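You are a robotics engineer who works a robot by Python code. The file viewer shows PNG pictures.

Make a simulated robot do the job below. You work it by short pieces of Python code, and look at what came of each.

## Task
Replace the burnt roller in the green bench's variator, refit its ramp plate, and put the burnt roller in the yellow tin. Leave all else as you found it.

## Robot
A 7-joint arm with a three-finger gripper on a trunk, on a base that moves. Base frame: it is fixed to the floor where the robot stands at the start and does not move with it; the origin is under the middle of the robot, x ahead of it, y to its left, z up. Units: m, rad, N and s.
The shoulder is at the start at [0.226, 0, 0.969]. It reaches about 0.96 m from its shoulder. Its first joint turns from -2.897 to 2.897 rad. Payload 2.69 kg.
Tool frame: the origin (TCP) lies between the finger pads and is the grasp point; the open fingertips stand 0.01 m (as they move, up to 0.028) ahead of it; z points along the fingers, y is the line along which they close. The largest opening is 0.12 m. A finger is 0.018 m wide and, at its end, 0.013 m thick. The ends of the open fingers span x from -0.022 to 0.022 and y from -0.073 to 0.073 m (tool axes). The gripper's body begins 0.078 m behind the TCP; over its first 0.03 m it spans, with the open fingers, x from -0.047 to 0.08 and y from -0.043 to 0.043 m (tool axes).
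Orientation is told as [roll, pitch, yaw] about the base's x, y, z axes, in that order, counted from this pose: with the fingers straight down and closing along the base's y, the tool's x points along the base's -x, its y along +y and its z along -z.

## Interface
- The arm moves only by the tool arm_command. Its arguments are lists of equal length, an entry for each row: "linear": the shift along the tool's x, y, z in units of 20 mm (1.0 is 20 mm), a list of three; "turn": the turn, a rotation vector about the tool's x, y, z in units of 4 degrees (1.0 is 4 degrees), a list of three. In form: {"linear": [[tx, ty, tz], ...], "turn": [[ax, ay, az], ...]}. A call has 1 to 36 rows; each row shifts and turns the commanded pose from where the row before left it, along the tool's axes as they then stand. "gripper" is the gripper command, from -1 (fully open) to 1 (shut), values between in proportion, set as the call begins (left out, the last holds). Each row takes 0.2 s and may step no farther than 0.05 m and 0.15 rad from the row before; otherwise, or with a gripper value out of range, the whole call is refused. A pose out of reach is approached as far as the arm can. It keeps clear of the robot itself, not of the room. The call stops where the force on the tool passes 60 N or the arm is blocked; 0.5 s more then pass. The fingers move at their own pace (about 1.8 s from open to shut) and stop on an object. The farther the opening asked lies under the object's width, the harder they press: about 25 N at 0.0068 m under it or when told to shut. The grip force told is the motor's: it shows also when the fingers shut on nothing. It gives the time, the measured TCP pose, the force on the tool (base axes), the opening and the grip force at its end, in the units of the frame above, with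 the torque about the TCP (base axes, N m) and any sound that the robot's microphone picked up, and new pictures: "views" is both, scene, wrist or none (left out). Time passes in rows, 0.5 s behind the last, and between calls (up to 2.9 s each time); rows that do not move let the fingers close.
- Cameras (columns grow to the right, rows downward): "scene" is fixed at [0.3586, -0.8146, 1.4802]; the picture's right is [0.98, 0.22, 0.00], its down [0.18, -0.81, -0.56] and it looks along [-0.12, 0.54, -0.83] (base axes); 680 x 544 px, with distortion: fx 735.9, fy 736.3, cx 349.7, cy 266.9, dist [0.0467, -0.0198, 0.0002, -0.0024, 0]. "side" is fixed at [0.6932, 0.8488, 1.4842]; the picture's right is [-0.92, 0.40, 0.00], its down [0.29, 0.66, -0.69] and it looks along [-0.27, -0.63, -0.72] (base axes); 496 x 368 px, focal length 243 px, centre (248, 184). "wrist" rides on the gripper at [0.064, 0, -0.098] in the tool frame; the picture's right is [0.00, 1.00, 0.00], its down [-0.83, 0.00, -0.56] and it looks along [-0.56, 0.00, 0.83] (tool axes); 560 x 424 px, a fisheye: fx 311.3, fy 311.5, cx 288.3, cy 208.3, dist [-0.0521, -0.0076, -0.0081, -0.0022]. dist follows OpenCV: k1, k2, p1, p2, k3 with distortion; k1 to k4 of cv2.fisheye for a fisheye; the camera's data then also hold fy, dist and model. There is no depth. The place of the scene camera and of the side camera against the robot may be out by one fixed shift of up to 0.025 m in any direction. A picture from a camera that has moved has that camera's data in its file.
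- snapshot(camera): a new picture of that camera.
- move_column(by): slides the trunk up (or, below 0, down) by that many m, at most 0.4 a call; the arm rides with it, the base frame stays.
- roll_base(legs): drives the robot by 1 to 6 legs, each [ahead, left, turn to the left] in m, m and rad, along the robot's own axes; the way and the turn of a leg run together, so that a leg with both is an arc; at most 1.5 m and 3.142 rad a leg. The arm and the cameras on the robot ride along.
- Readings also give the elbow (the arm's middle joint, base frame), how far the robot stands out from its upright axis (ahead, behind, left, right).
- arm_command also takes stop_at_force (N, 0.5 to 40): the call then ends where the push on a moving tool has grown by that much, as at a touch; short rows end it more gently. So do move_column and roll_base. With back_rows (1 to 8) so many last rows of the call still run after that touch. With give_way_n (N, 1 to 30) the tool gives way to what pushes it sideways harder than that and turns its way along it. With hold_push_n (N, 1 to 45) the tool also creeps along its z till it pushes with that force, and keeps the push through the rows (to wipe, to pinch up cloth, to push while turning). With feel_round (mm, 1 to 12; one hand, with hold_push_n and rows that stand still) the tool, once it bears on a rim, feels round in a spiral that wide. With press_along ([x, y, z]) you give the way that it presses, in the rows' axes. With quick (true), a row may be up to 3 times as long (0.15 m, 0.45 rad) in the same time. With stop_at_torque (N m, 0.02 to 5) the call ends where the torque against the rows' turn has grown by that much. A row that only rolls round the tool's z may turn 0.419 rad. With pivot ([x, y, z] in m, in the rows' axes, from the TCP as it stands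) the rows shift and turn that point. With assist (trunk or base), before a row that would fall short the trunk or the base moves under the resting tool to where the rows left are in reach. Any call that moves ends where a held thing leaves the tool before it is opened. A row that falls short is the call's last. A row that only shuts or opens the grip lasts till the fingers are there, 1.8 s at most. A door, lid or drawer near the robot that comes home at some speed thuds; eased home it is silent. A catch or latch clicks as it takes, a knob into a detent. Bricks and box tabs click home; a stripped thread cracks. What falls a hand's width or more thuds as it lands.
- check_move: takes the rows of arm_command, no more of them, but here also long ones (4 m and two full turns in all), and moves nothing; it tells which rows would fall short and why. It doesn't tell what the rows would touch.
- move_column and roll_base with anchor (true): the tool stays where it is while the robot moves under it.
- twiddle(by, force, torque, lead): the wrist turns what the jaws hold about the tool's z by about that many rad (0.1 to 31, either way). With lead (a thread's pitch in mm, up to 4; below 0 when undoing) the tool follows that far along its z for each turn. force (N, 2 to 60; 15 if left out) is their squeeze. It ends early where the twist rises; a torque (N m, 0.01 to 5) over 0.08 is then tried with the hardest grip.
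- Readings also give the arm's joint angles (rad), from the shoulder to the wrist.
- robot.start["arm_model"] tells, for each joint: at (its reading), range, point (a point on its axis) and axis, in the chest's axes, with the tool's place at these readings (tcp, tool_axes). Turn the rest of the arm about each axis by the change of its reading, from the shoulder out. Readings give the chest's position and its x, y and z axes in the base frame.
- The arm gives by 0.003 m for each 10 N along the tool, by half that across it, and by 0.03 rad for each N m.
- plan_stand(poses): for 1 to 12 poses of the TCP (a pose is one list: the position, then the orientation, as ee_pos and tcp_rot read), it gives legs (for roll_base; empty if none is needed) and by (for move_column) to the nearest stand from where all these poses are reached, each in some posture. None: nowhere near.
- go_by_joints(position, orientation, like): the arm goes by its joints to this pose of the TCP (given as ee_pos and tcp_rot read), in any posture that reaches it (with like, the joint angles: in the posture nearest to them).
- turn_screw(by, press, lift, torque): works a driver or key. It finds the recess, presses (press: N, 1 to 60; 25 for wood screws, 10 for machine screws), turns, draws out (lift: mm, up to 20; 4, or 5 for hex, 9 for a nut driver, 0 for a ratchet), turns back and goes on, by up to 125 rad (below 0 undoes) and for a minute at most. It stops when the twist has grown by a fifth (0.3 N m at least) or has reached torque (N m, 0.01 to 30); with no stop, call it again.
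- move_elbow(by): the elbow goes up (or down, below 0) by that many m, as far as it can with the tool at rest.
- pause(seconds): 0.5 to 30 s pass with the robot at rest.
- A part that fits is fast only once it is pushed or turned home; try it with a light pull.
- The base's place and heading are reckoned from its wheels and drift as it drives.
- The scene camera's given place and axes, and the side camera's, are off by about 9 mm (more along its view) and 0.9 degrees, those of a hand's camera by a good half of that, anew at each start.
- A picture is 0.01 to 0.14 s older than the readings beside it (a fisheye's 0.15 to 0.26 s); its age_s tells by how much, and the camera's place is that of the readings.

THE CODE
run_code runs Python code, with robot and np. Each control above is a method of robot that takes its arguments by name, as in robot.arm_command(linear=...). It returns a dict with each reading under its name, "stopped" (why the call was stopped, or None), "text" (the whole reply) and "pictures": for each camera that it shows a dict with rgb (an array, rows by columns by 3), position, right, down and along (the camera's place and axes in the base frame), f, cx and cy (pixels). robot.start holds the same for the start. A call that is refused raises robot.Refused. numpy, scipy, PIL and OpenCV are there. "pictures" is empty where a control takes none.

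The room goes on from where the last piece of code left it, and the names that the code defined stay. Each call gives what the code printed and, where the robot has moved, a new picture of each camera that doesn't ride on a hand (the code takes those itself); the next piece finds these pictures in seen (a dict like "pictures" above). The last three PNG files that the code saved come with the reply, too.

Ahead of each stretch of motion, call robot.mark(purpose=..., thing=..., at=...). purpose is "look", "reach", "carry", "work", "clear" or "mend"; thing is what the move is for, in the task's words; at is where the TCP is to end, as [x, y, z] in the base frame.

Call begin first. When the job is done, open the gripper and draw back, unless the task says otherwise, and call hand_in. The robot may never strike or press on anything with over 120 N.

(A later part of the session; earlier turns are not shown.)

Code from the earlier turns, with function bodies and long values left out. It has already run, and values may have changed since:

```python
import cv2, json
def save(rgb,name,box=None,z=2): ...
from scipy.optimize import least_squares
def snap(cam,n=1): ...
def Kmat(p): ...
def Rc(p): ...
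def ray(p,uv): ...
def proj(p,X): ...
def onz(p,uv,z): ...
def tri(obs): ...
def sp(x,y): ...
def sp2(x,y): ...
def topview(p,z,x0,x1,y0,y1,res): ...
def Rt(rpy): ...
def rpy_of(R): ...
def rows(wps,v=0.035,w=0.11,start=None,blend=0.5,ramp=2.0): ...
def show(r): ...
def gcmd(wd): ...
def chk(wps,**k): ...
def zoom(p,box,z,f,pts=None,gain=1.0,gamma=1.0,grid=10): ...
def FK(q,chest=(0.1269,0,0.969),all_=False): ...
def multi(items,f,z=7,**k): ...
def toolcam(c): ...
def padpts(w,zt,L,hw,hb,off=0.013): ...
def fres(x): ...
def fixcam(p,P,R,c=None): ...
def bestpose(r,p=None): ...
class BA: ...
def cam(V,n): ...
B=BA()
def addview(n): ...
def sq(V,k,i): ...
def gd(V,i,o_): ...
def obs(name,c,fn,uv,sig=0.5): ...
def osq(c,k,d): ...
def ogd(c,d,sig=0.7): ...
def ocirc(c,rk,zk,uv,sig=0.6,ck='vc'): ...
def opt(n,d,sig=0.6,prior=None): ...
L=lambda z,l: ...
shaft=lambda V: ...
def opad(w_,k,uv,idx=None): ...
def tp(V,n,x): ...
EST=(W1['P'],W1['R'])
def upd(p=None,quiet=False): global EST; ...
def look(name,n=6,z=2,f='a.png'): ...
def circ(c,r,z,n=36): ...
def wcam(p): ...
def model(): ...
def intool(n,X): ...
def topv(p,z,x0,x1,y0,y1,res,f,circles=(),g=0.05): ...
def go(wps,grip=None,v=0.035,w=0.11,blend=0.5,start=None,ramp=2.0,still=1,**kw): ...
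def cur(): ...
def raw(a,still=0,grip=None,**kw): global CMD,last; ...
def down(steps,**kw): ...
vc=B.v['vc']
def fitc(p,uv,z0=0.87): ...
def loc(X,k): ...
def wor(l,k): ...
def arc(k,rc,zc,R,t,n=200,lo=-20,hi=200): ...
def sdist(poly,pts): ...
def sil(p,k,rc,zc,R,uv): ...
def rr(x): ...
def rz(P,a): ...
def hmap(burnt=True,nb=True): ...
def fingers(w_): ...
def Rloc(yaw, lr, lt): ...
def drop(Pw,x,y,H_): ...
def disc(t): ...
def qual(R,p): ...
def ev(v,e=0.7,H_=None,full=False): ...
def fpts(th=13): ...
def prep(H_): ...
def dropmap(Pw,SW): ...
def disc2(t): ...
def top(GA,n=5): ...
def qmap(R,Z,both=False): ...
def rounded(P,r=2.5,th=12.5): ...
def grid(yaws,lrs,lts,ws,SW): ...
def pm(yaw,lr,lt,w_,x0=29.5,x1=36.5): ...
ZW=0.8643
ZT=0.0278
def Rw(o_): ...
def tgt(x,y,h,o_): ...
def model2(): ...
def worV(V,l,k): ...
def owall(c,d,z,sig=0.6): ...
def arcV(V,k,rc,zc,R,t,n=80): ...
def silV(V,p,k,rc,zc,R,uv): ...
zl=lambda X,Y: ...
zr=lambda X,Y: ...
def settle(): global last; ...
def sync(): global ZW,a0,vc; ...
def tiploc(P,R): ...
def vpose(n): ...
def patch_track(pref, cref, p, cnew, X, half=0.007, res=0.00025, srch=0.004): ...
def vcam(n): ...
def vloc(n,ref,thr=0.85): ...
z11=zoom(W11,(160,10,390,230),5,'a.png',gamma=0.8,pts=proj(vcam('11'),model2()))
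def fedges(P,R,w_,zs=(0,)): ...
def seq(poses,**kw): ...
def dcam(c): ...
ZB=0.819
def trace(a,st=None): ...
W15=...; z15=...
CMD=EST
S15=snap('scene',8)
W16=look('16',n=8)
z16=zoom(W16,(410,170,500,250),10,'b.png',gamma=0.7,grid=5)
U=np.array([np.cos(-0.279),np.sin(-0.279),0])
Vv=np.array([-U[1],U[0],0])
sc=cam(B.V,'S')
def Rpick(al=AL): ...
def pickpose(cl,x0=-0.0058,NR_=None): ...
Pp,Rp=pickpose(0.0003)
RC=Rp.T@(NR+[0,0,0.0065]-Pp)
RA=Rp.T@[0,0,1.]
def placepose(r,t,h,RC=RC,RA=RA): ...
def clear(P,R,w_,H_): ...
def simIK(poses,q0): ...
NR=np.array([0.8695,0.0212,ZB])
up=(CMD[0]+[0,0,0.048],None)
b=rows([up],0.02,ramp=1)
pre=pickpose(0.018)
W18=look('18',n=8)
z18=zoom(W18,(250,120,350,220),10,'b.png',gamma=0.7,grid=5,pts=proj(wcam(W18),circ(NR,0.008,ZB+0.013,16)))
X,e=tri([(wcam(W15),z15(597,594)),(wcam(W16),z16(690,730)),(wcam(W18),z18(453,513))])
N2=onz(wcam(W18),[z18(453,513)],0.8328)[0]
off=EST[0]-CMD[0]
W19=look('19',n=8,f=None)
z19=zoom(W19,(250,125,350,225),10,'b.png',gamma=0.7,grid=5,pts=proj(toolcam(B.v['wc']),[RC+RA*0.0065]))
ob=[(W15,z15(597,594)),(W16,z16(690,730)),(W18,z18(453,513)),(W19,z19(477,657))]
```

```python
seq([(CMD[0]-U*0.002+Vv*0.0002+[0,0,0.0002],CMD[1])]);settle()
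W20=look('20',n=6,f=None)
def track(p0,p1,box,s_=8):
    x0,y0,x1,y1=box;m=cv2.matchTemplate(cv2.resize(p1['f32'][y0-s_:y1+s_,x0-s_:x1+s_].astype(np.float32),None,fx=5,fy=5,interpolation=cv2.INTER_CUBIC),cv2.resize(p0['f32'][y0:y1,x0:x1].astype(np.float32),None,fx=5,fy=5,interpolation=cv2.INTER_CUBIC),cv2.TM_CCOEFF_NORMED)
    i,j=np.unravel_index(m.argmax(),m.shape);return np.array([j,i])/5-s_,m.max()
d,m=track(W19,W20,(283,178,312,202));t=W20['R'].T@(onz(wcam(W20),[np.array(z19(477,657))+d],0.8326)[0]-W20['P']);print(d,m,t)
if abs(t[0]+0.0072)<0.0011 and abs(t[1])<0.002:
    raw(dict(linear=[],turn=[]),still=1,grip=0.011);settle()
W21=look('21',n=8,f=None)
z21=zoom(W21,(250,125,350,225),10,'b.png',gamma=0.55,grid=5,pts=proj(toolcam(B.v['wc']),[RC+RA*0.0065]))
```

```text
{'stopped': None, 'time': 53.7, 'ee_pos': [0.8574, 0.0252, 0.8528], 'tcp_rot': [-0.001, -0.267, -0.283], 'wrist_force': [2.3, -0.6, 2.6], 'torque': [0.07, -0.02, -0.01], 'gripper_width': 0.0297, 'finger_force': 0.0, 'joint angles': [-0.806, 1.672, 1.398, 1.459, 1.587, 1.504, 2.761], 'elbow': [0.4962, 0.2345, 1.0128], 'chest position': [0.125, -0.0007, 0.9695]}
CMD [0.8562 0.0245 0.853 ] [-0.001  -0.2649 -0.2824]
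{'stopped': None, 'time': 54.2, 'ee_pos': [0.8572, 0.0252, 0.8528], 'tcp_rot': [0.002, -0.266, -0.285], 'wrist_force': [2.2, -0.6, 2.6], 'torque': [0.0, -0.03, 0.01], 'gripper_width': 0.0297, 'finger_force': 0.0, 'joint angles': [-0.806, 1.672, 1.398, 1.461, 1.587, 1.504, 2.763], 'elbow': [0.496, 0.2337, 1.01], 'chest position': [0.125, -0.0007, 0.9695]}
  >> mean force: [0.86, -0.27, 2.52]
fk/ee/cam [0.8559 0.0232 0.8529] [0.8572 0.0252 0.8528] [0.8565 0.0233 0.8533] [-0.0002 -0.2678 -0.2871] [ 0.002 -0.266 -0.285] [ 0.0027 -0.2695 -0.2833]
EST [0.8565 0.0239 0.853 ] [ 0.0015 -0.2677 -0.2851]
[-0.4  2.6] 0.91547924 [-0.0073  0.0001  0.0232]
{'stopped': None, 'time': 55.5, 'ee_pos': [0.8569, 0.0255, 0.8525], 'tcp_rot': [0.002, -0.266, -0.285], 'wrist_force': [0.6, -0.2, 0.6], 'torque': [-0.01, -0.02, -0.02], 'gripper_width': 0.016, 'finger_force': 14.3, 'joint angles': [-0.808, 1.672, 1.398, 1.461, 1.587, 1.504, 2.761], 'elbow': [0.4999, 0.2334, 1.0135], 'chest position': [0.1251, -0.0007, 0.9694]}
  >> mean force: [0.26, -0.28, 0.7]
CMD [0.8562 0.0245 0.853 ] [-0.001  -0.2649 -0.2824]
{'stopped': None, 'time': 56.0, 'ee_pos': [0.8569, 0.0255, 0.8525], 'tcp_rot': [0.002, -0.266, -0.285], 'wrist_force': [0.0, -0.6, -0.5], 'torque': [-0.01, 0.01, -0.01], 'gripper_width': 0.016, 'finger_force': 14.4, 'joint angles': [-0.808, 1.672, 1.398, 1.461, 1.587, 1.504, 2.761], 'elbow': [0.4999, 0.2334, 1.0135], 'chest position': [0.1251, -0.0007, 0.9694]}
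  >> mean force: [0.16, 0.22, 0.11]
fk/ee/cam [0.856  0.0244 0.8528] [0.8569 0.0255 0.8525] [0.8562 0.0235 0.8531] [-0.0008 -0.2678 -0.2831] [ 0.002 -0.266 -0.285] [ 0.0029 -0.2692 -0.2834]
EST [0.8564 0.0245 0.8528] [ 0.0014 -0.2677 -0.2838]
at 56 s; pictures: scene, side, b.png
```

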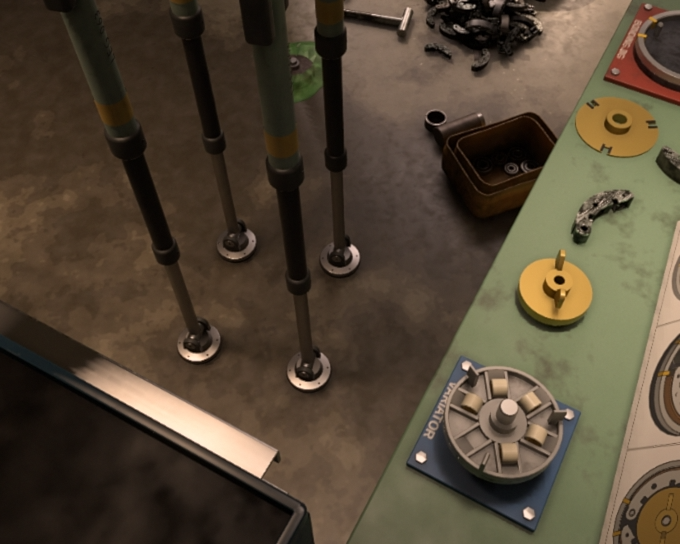

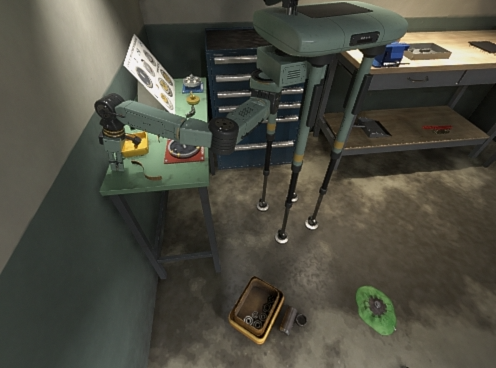

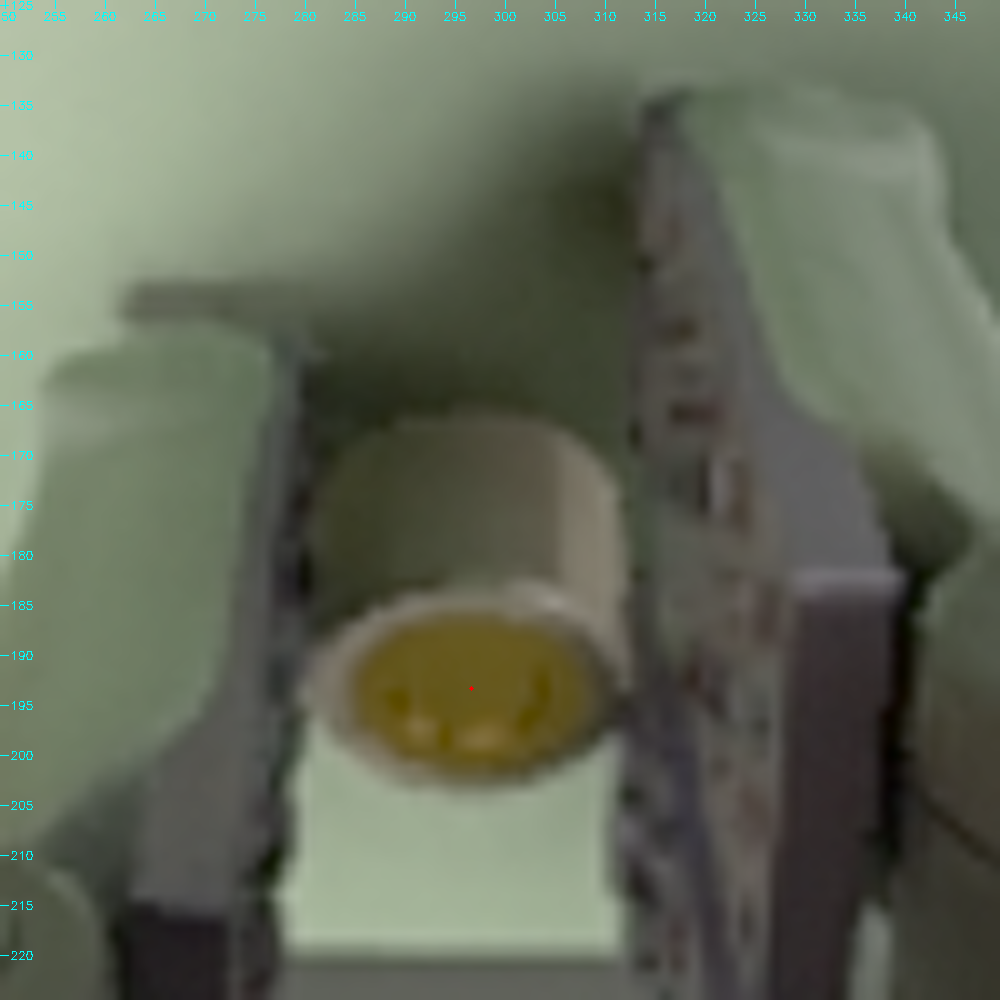

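```python
RA=W21['R'].T@[0,0,1.];RA[1]=0;RA/=np.linalg.norm(RA)
RC=W21['R'].T@(onz(wcam(W21),[z21(471,690)],0.8328)[0]-W21['P'])-RA*0.0065;print(RC,RA)
CMD=(CMD[0],Rt([-0.0005,-0.2655,-0.2826]))
carry=[(CMD[0]+[-0.008,0,0.09],None),([0.62,-0.10,0.96],[0,-0.05,0.75]),([0.455,-0.41,0.96],[0,0.25,2.0]),placepose(42.5,0,48,RC,RA)]
a=rows(carry,0.03,0.135,blend=0.7,ramp=2.5);t=robot.check_move(**a)['text'];print(len(a['linear']),t)
for p,R in trace(a): print(p.round(3),round((p+(fingers(16)/1000+[0,0,ZT])@R.T)[:,2].min(),3),end='; ')
if 'every row' in t:
    robot.mark(purpose='carry',thing='new roller',at=placepose(42.5,0,9,RC,RA)[0].tolist())
    raw(a);settle();W22=look('22',n=8)
    z22=zoom(W22,(150,60,370,240),5,'b.png',gamma=0.8,pts=proj(wcam(W22),model2()))
    zs22=zoom(W22['S'],(415,355,575,515),6.5,'c.png',gamma=0.6,pts=proj(sc,np.r_[fedges(*EST,16),[EST[0]+EST[1]@(RC-RA*0.0065)]]))
```

```text
[-0.0058 -0.      0.029 ] [-0.2645  0.     -0.9644]
34 every row is in reach
[0.856 0.025 0.859] 0.826; [0.854 0.025 0.877] 0.844; [0.851 0.024 0.906] 0.874; [0.844 0.022 0.931] 0.899; [0.826 0.013 0.943] 0.911; [ 0.801 -0.001  0.946] 0.914; [ 0.775 -0.015  0.948] 0.916; [ 0.749 -0.03   0.95 ] 0.919; [ 0.723 -0.044  0.952] 0.921; [ 0.696 -0.058  0.954] 0.924; [ 0.67  -0.073  0.956] 0.926; [ 0.644 -0.087  0.958] 0.929; [ 0.622 -0.105  0.96 ] 0.931; [ 0.605 -0.129  0.96 ] 0.931; [ 0.591 -0.155  0.96 ] 0.932; [ 0.577 -0.182  0.96 ] 0.931; [ 0.562 -0.208  0.96 ] 0.93; [ 0.548 -0.235  0.96 ] 0.93; [ 0.534 -0.261  0.96 ] 0.929; [ 0.52  -0.287  0.96 ] 0.929; [ 0.506 -0.314  0.96 ] 0.928; [ 0.492 -0.34   0.96 ] 0.928; [ 0.478 -0.367  0.96 ] 0.928; [ 0.464 -0.393  0.96 ] 0.927; [ 0.452 -0.415  0.958] 0.924; [ 0.441 -0.433  0.954] 0.919; [ 0.431 -0.45   0.95 ] 0.914; [ 0.421 -0.468  0.946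] 0.91; [ 0.411 -0.485  0.942] 0.906; [ 0.401 -0.502  0.938] 0.903; [ 0.391 -0.519  0.934] 0.901; [ 0.381 -0.536  0.93 ] 0.899; [ 0.375 -0.546  0.928] 0.898; [ 0.373 -0.55   0.927] 0.898; {'stopped': None, 'time': 63.2, 'ee_pos': [0.372, -0.5497, 0.9281], 'tcp_rot': [0.002, 1.301, 2.344], 'wrist_force': [0.0, 0.3, 0.4], 'torque': [-0.03, 0.0, 0.0], 'gripper_width': 0.016, 'finger_force': 14.7, 'joint angles': [0.506, 1.901, 1.681, 2.208, 2.588, 1.768, -1.927], 'elbow': [0.5069, -0.1959, 1.0828], 'chest position': [0.126, 0.0007, 0.9698]}
CMD [ 0.3729 -0.5496  0.9268] [-0.      1.3031  2.338 ]
{'stopped': None, 'time': 63.7, 'ee_pos': [0.3722, -0.5495, 0.928], 'tcp_rot': [0.0, 1.299, 2.342], 'wrist_force': [0.3, -0.3, -0.7], 'torque': [0.0, 0.02, -0.01], 'gripper_width': 0.016, 'finger_force': 14.2, 'joint angles': [0.504, 1.901, 1.681, 2.208, 2.587, 1.766, -1.925], 'elbow': [0.5069, -0.1959, 1.0828], 'chest position': [0.126, 0.0007, 0.9698]}
  >> mean force: [0.11, -0.22, -0.45]
fk/ee/cam [ 0.3732 -0.5484  0.9276] [ 0.3722 -0.5495  0.928 ] [ 0.3733 -0.549   0.9277] [-0.0017  1.3012  2.3395] [-0.     1.299  2.342] [-0.0023  1.2991  2.3384]
EST [ 0.3729 -0.549   0.9278] [-0.0013  1.2998  2.34  ]
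at 64 s; pictures: scene, side, a.png, b.png, c.png
```

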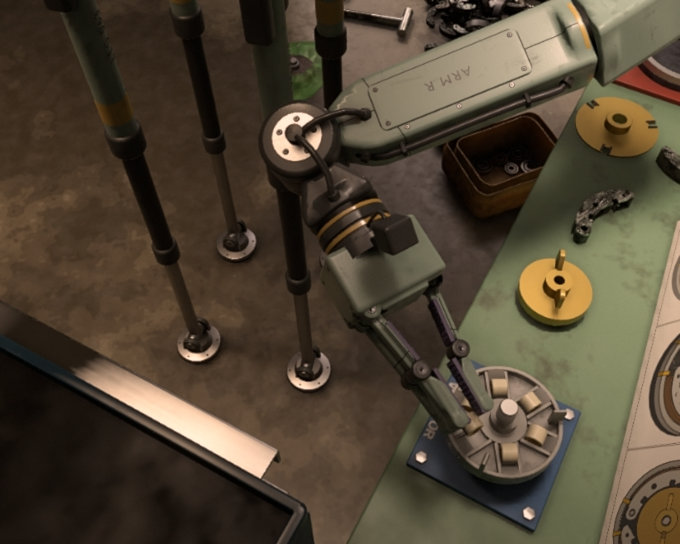

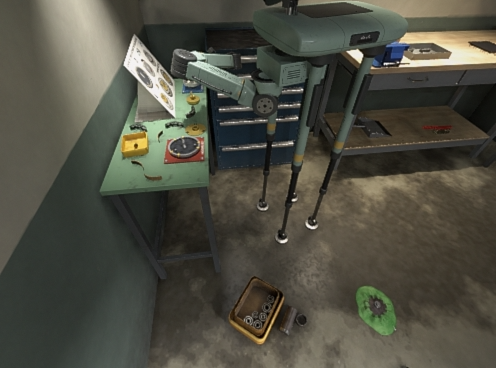

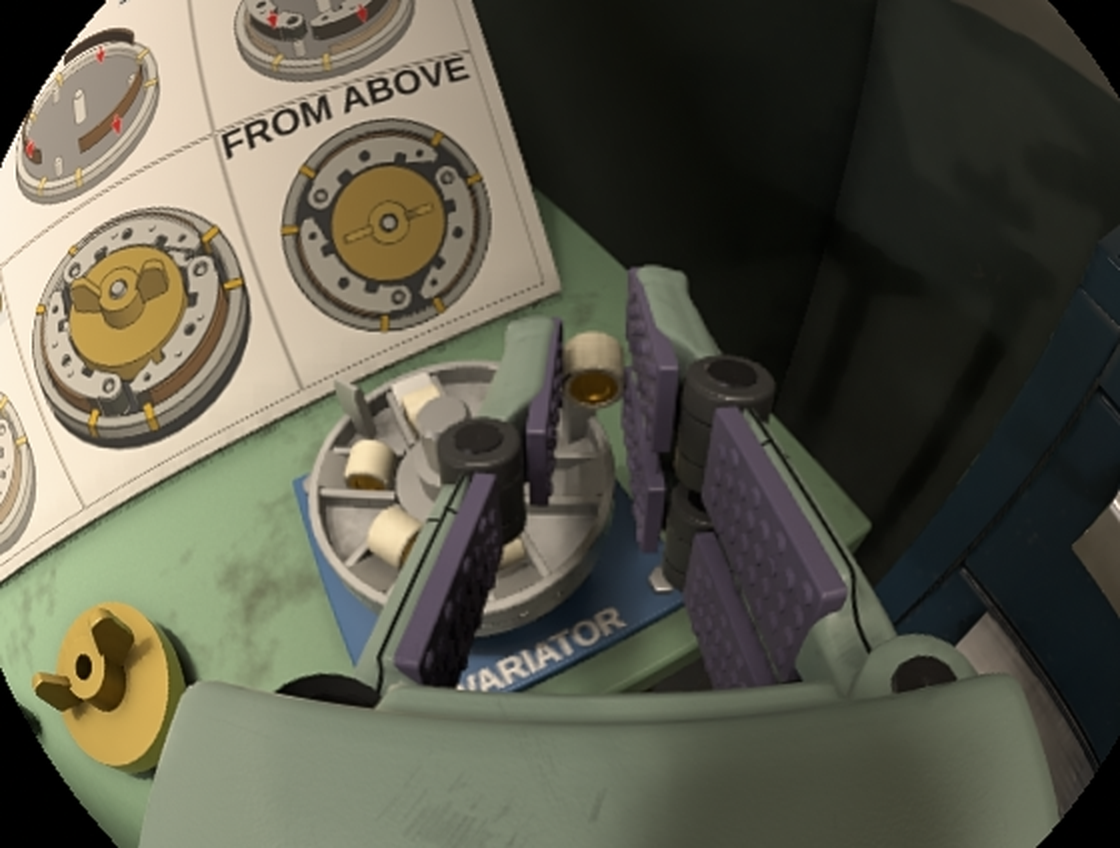

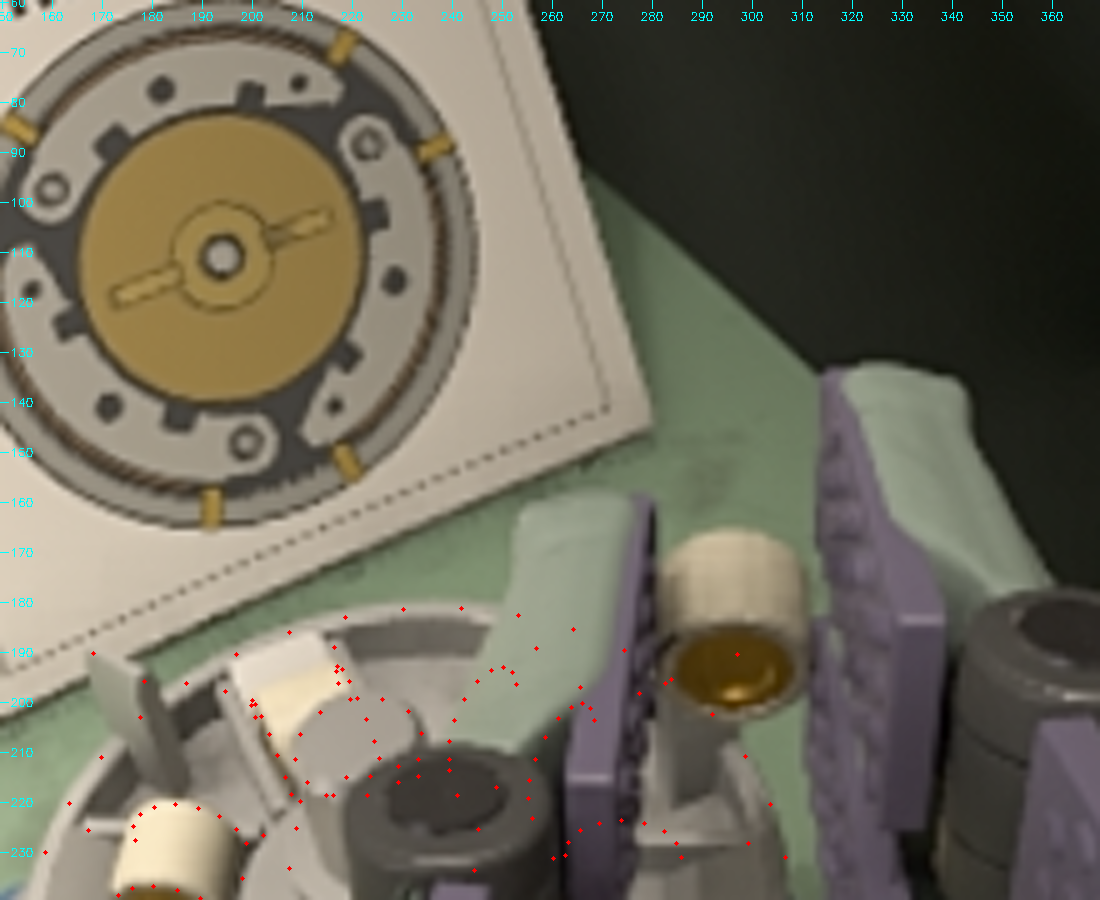

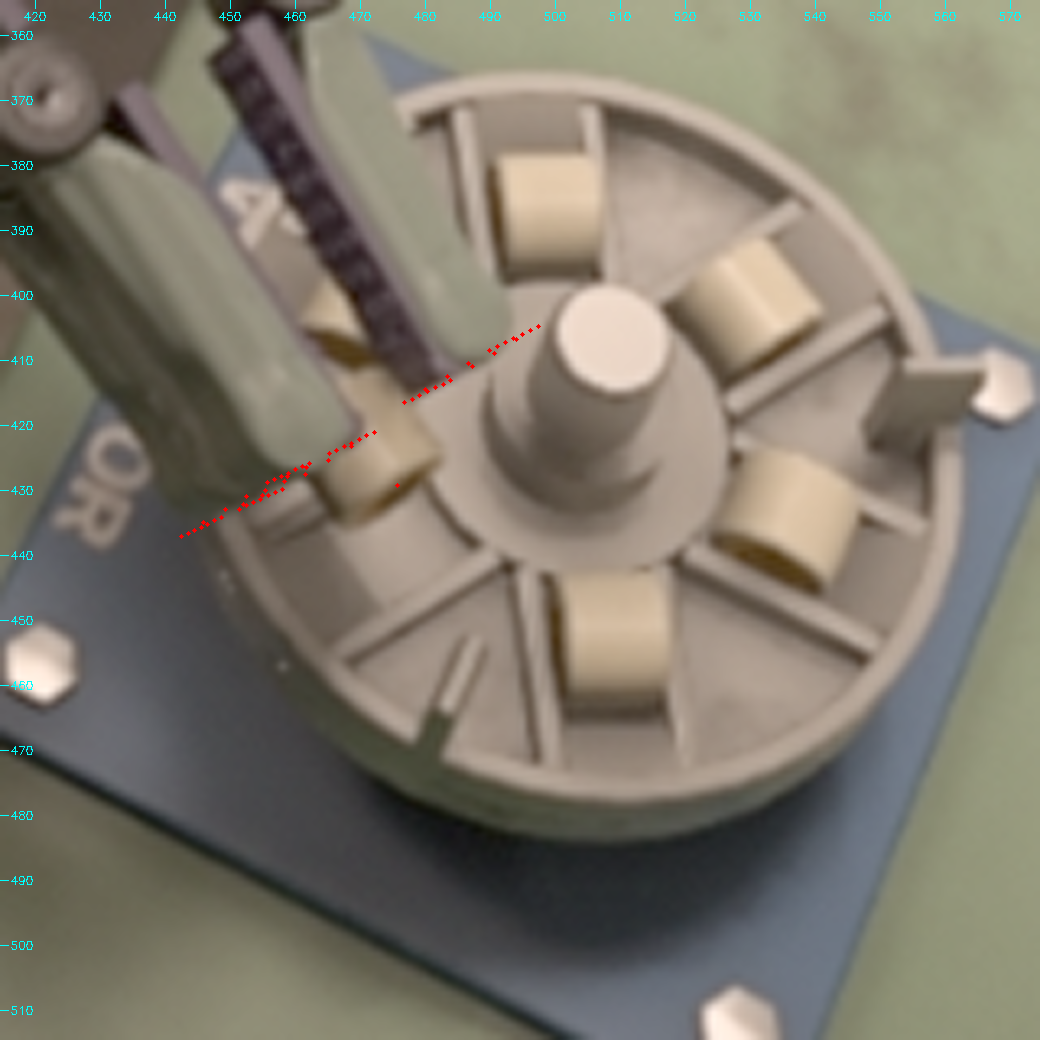

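```python
V22=vloc('22','10',thr=0.7)
def rollpts(P,R,rc=None,ra=None,n=16):
    rc=RC if rc is None else rc;ra=RA if ra is None else ra
    e1=np.array([0,1.,0]);e2=np.cross(ra,e1);a=np.linspace(0,2*np.pi,n,endpoint=False);ring=0.008*(np.outer(np.cos(a),e1)+np.outer(np.sin(a),e2))
    return P+np.r_[rc+ring+ra*0.0065,rc+ring-ra*0.0065]@R.T
def rloc(P,R): return ((loc(P+R@RC,3)[0]-[0,0,ZW])*1000).round(2)
print(rloc(*V22),rloc(*EST),rloc(*CMD))
z22=zoom(W22,(140,155,350,345),5.5,'a.png',gamma=0.8,pts=proj(vcam('22'),np.r_[model2(),rollpts(*V22)]))
S22=snap('scene',8)
zs22=zoom(S22,(450,400,500,460),17,'c.png',gamma=0.7,grid=5,pts=proj(sc,rollpts(*V22)))
```

```text
vloc n 2 rms px 0.05 vis-est [-0.4  0.2 -0.4 -0.   0.   0.1] vis-cmd [-0.5  0.9  0.6]
[42.12 -1.   48.5 ] [41.97 -0.54 48.9 ] [42.5 -0.  48. ]
at 64 s; pictures: a.png, c.png
```

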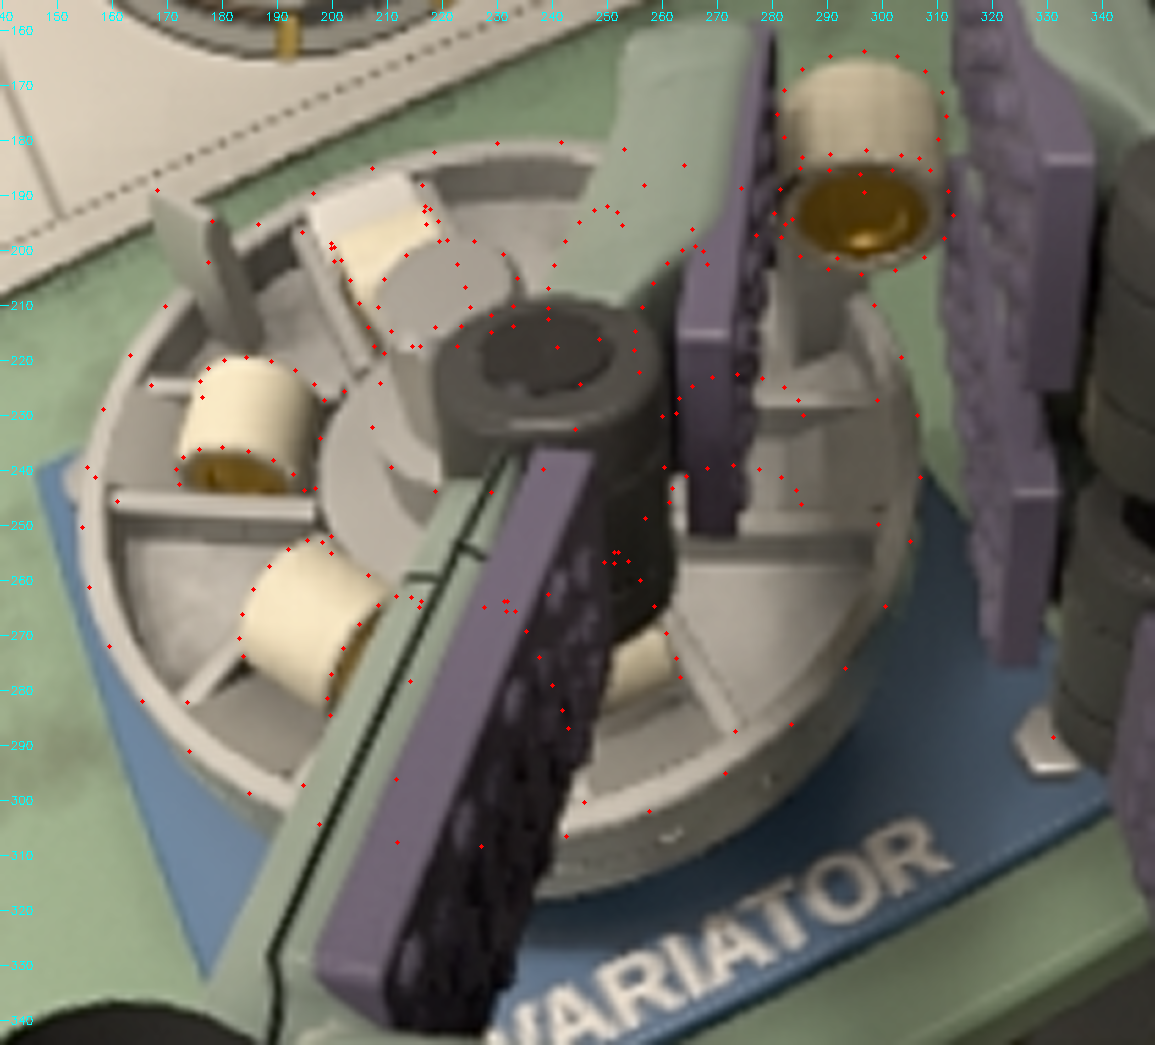

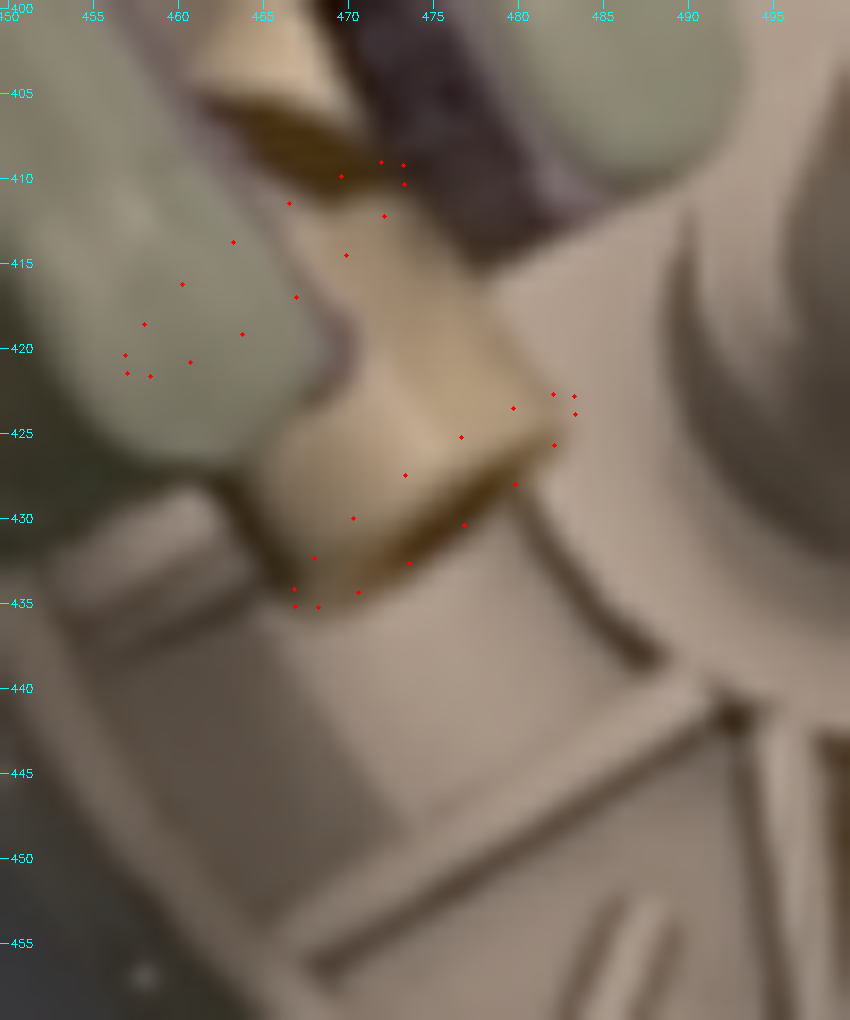

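```python
seq([placepose(42.7,0.5,h,RC,RA) for h in(45,40.2,35.4,30.6,25.8,21.5,18,15.2,13,11.5,10.7)],stop_at_force=3);settle()
W23=look('23',n=8,f=None);W23['V']=EST;print(rloc(*EST),rloc(*CMD))
z23=zoom(W23,(110,110,350,320),5,'a.png',gamma=0.8,pts=proj(wcam(W23),np.r_[model2()]))
z23b=zoom(W23,(262,155,332,235),13,'b.png',gamma=0.6,grid=5)
S23=snap('scene',8)
zs23=zoom(S23,(440,415,495,475),17,'c.png',gamma=0.7,grid=5,pts=proj(sc,rollpts(*EST)))
```

```text
{'stopped': None, 'time': 66.2, 'ee_pos': [0.3729, -0.5489, 0.8908], 'tcp_rot': [-0.001, 1.3, 2.339], 'wrist_force': [-0.3, -0.4, 0.2], 'torque': [0.03, 0.02, -0.01], 'gripper_width': 0.016, 'finger_force': 14.4, 'joint angles': [0.531, 1.848, 1.766, 2.208, 2.662, 1.777, -1.97], 'elbow': [0.5077, -0.2041, 1.0611], 'chest position': [0.126, 0.0007, 0.9698]}
CMD [ 0.3731 -0.5501  0.8895] [0.     1.3031 2.338 ]
{'stopped': None, 'time': 66.7, 'ee_pos': [0.3733, -0.5489, 0.891], 'tcp_rot': [-0.001, 1.3, 2.339], 'wrist_force': [0.4, 0.5, 0.5], 'torque': [-0.02, 0.0, -0.02], 'gripper_width': 0.016, 'finger_force': 15.0, 'joint angles': [0.529, 1.848, 1.766, 2.208, 2.662, 1.775, -1.97], 'elbow': [0.5077, -0.2041, 1.0611], 'chest position': [0.126, 0.0007, 0.9698]}
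  >> mean force: [-0.3, 0.3, -0.39]
fk/ee/cam [ 0.3731 -0.5488  0.8899] [ 0.3733 -0.5489  0.891 ] [ 0.3729 -0.5499  0.8906] [-0.0029  1.2993  2.3368] [-0.001  1.3    2.339] [0.0048 1.3002 2.3444]
EST [ 0.3731 -0.5492  0.8905] [0.0003 1.2998 2.3401]
[42.03 -0.25 11.61] [42.7  0.5 10.7]
at 67 s; pictures: scene, side, a.png, b.png, c.png
```

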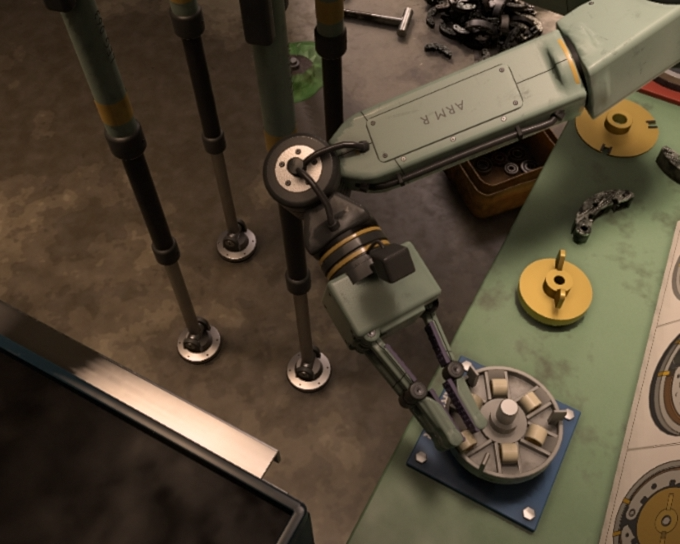

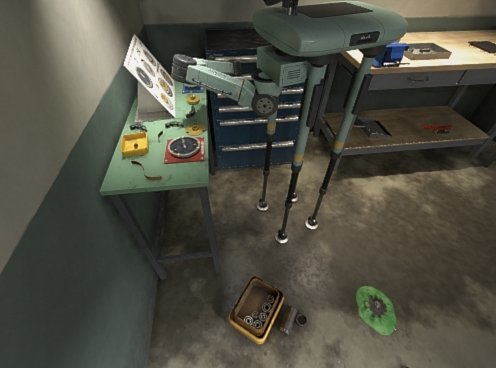

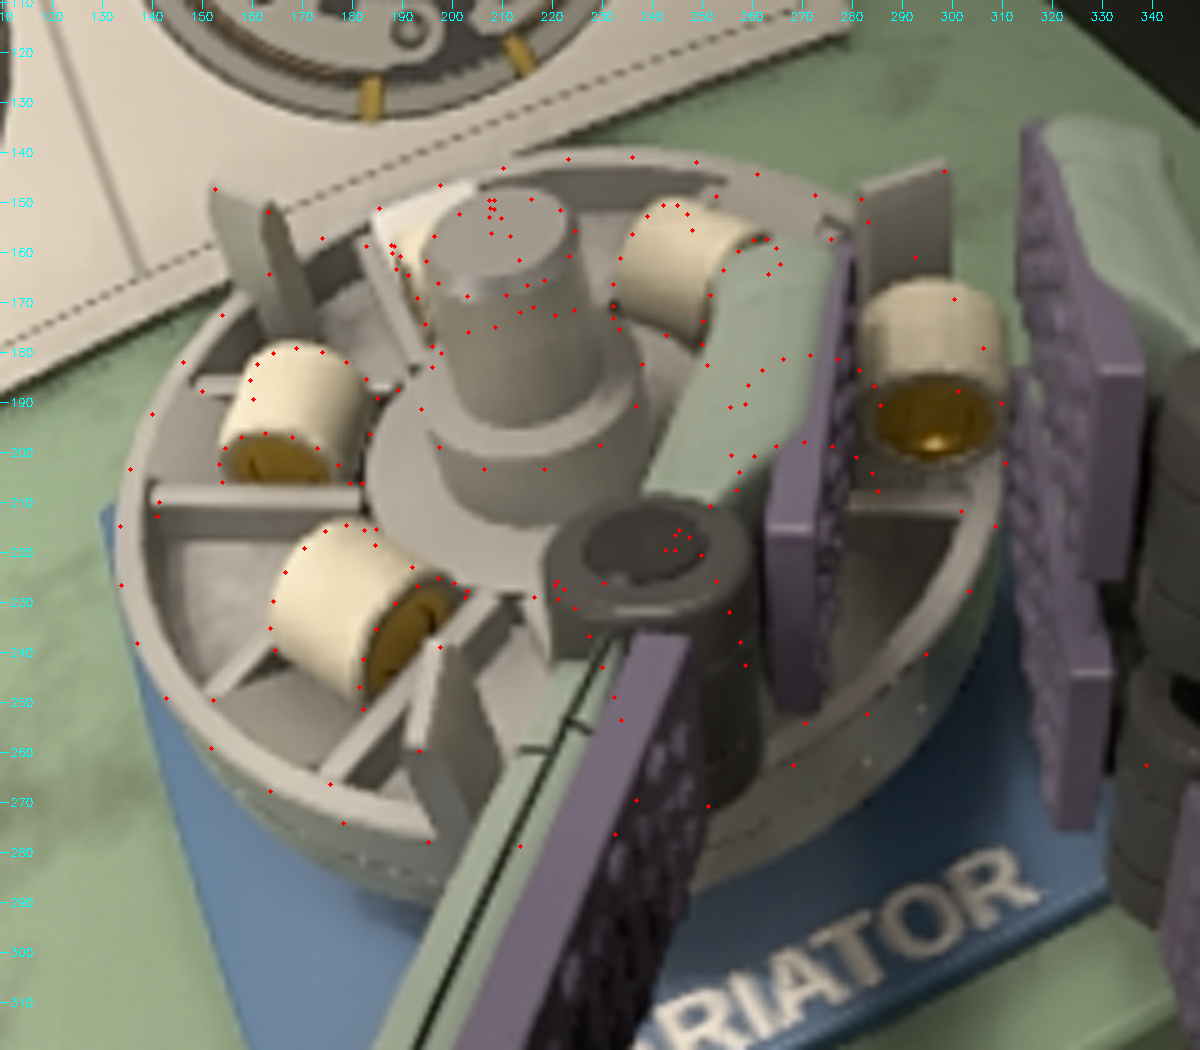

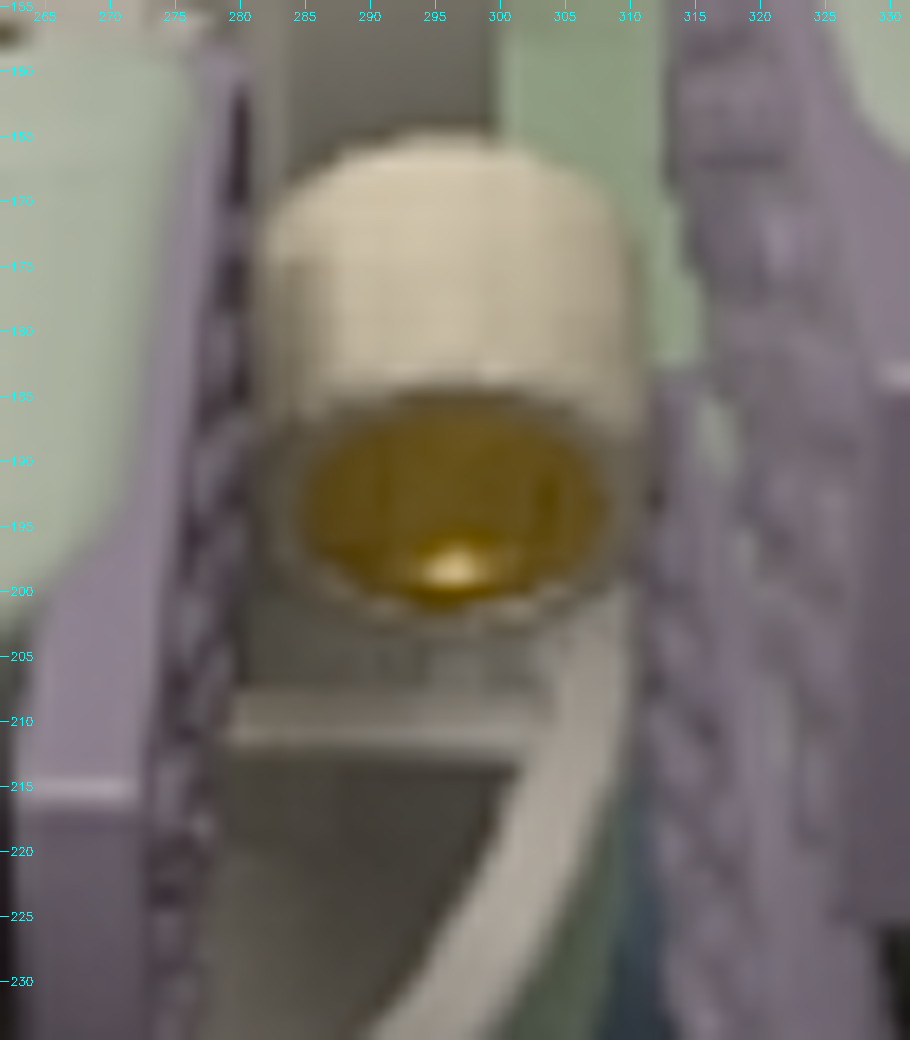

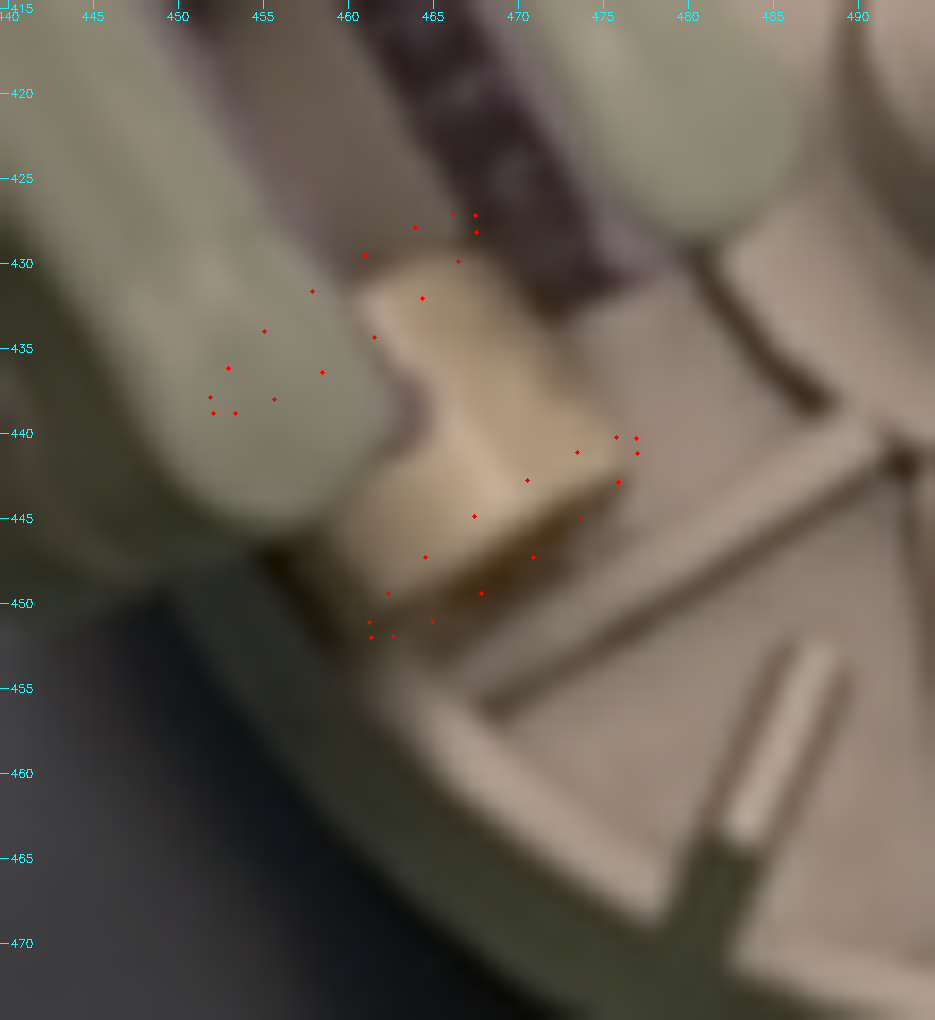

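```python
def solve_roll(Wp,wuv,suv_p,suv_m,rimuv,endc):
    def f(d):
        er=wor([1,0,0],3)[0]-wor([0,0,0],3)[0];et=np.array([-er[1],er[0],0]);P=Wp['P']+er*d[0]+et*d[1]+[0,0,d[2]];c=fixcam(Wp,P,Wp['R'],B.v['wc'])
        r,t,z=d[3:]
        wl=proj(c,wor(np.c_[np.linspace(.025,.05,30),np.full(30,-.0087),np.full(30,ZW)],3))
        return np.r_[sdist(wl,wuv)/.3,sdist(proj(c,circ(vc,0.0497,ZW+.002,400)),rimuv)/.5,(proj(c,wor([r,t-0.0065,z],3))[0]-endc)/.3,
          sdist(proj(sc,arc(3,r,z,0.008,t+0.0064,lo=20,hi=160)),suv_p)/.5,sdist(proj(sc,arc(3,r,z,0.008,t-0.0064,lo=20,hi=160)),suv_m)/.5,(wor([r,t,z],3)[0]-P-Wp['R']@RC)/.001,d[:3]/.0015]
    o=least_squares(f,[0,0,0,.042,0,ZW+.01],x_scale=.001);print(((o.x-[0,0,0,0,0,ZW])*1000).round(2),o.fun.round(1))
solve_roll(W23,L(z23b,[(270,715),(480,720)]),L(zs23,[(430,582),(500,537),(570,492)]),L(zs23,[(365,283),(410,255)]),L(z23b,[(633,680)]),z23b(455,503))
multi([(S15,(455,425,500,465)),(S23,(455,425,500,465))],'a.png',z=13,gamma=0.8,grid=5)
# channel width from the close view
c=vcam('11');print(loc(onz(c,L(z11,[(460,110),(489,110),(632,100),(657,100)]),ZW),0)[:,:2]*1000)
```

```text
[-0.13  0.16 -1.8  41.88  0.51  9.42] [ 0.5 -0.3  0.  -0.  -0.1 -0.  -1.  -0.9  0.6  0.9  0.4 -0.4 -0.4 -0.1
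  0.1 -1.2]
[[42.926  10.3065]
 [42.4581  7.3831]
 [41.6472 -7.3578]
 [41.3705 -9.9535]]
at 67 s; pictures: a.png
```

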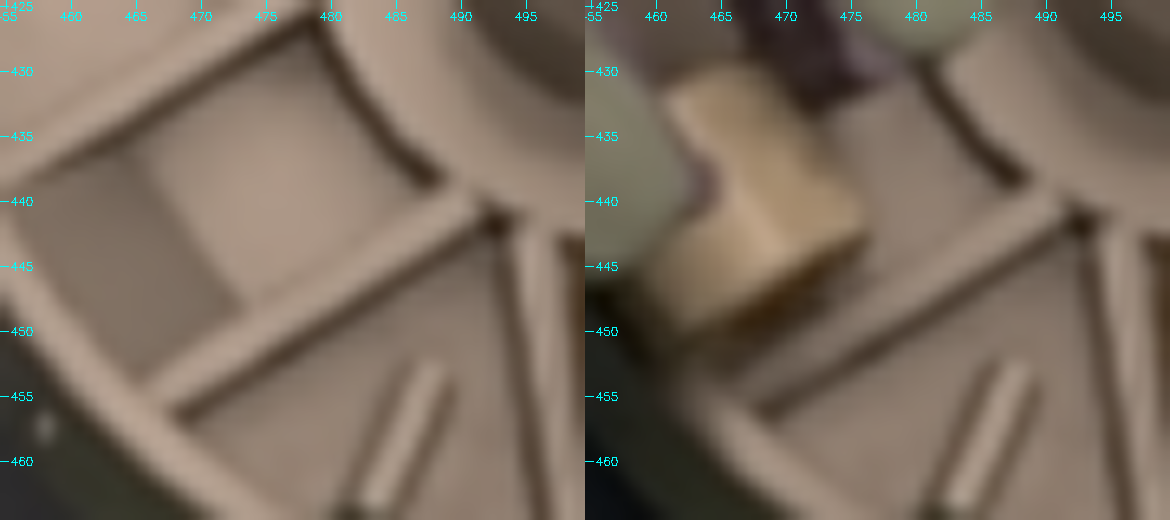

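```python
seq([placepose(42.75,0.2,10.1,RC,RA),placepose(42.75,0.1,9.6,RC,RA)],stop_at_force=2.5);settle()
W24=look('24',n=8,f=None);print(rloc(*EST),rloc(*CMD))
S24=snap('scene',8)
def track(p0,p1,box,s_=5,k=10):
    x0,y0,x1,y1=box;rs=lambda a:cv2.resize(a.astype(np.float32),None,fx=k,fy=k,interpolation=cv2.INTER_CUBIC)
    m=cv2.matchTemplate(rs(p1['f32'][y0-s_:y1+s_,x0-s_:x1+s_]),rs(p0['f32'][y0:y1,x0:x1]),cv2.TM_CCOEFF_NORMED)
    i,j=np.unravel_index(m.argmax(),m.shape);return np.array([j,i])/k-s_,m.max()
dw,m1=track(W23,W24,(150,150,230,208));ds,m2=track(S23,S24,(440,400,468,428));print(dw,m1,ds,m2,track(W23,W24,(284,170,310,200)))
solve_roll(W24,L(z23b,[(270,715),(480,720)])+dw,L(zs23,[(430,582),(500,537),(570,492)])+ds,L(zs23,[(365,283),(410,255)])+ds,L(z23b,[(633,680)])+dw,z23b(455,503))
zoom(W24,(262,155,332,235),13,'b.png',gamma=0.6,grid=5)
zoom(S24,(440,415,495,475),17,'c.png',gamma=0.7,grid=5)
```

```text
{'stopped': None, 'time': 67.4, 'ee_pos': [0.3733, -0.5488, 0.8906], 'tcp_rot': [0.001, 1.302, 2.341], 'wrist_force': [0.2, 0.2, 1.0], 'torque': [-0.06, -0.02, 0.0], 'gripper_width': 0.016, 'finger_force': 14.4, 'joint angles': [0.531, 1.848, 1.768, 2.208, 2.665, 1.777, -1.972], 'elbow': [0.5077, -0.2041, 1.0611], 'chest position': [0.126, 0.0008, 0.9698]}
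CMD [ 0.3728 -0.5499  0.8884] [0.     1.3031 2.338 ]
{'stopped': None, 'time': 67.9, 'ee_pos': [0.3733, -0.5488, 0.8906], 'tcp_rot': [-0.002, 1.302, 2.34], 'wrist_force': [-0.1, 0.5, 1.6], 'torque': [-0.08, -0.06, 0.02], 'gripper_width': 0.016, 'finger_force': 14.9, 'joint angles': [0.531, 1.848, 1.768, 2.208, 2.665, 1.777, -1.972], 'elbow': [0.5077, -0.2041, 1.0611], 'chest position': [0.126, 0.0008, 0.9698]}
  >> mean force: [0.77, 0.19, 1.66]
fk/ee/cam [ 0.3726 -0.5488  0.8899] [ 0.3733 -0.5488  0.8906] [ 0.3747 -0.55    0.8894] [-0.0011  1.3022  2.3385] [-0.002  1.302  2.34 ] [-0.0004  1.3014  2.3385]
EST [ 0.3735 -0.5492  0.89  ] [-0.0012  1.3019  2.339 ]
[41.68  0.08 11.13] [42.75  0.1   9.6 ]
[ 0.1 -0.3] 0.99253017 [0.  0.1] 0.9980044 (array([0., 0.]), np.float32(0.9994788))
[ 0.18 -0.08 -1.68 41.84  0.52  9.15] [ 0.4 -0.3  0.1 -0.  -0.1 -0.  -1.  -0.9  0.7  0.9  0.4 -0.4 -0.3  0.1
 -0.1 -1.1]
at 68 s; pictures: scene, side, b.png, c.png
```

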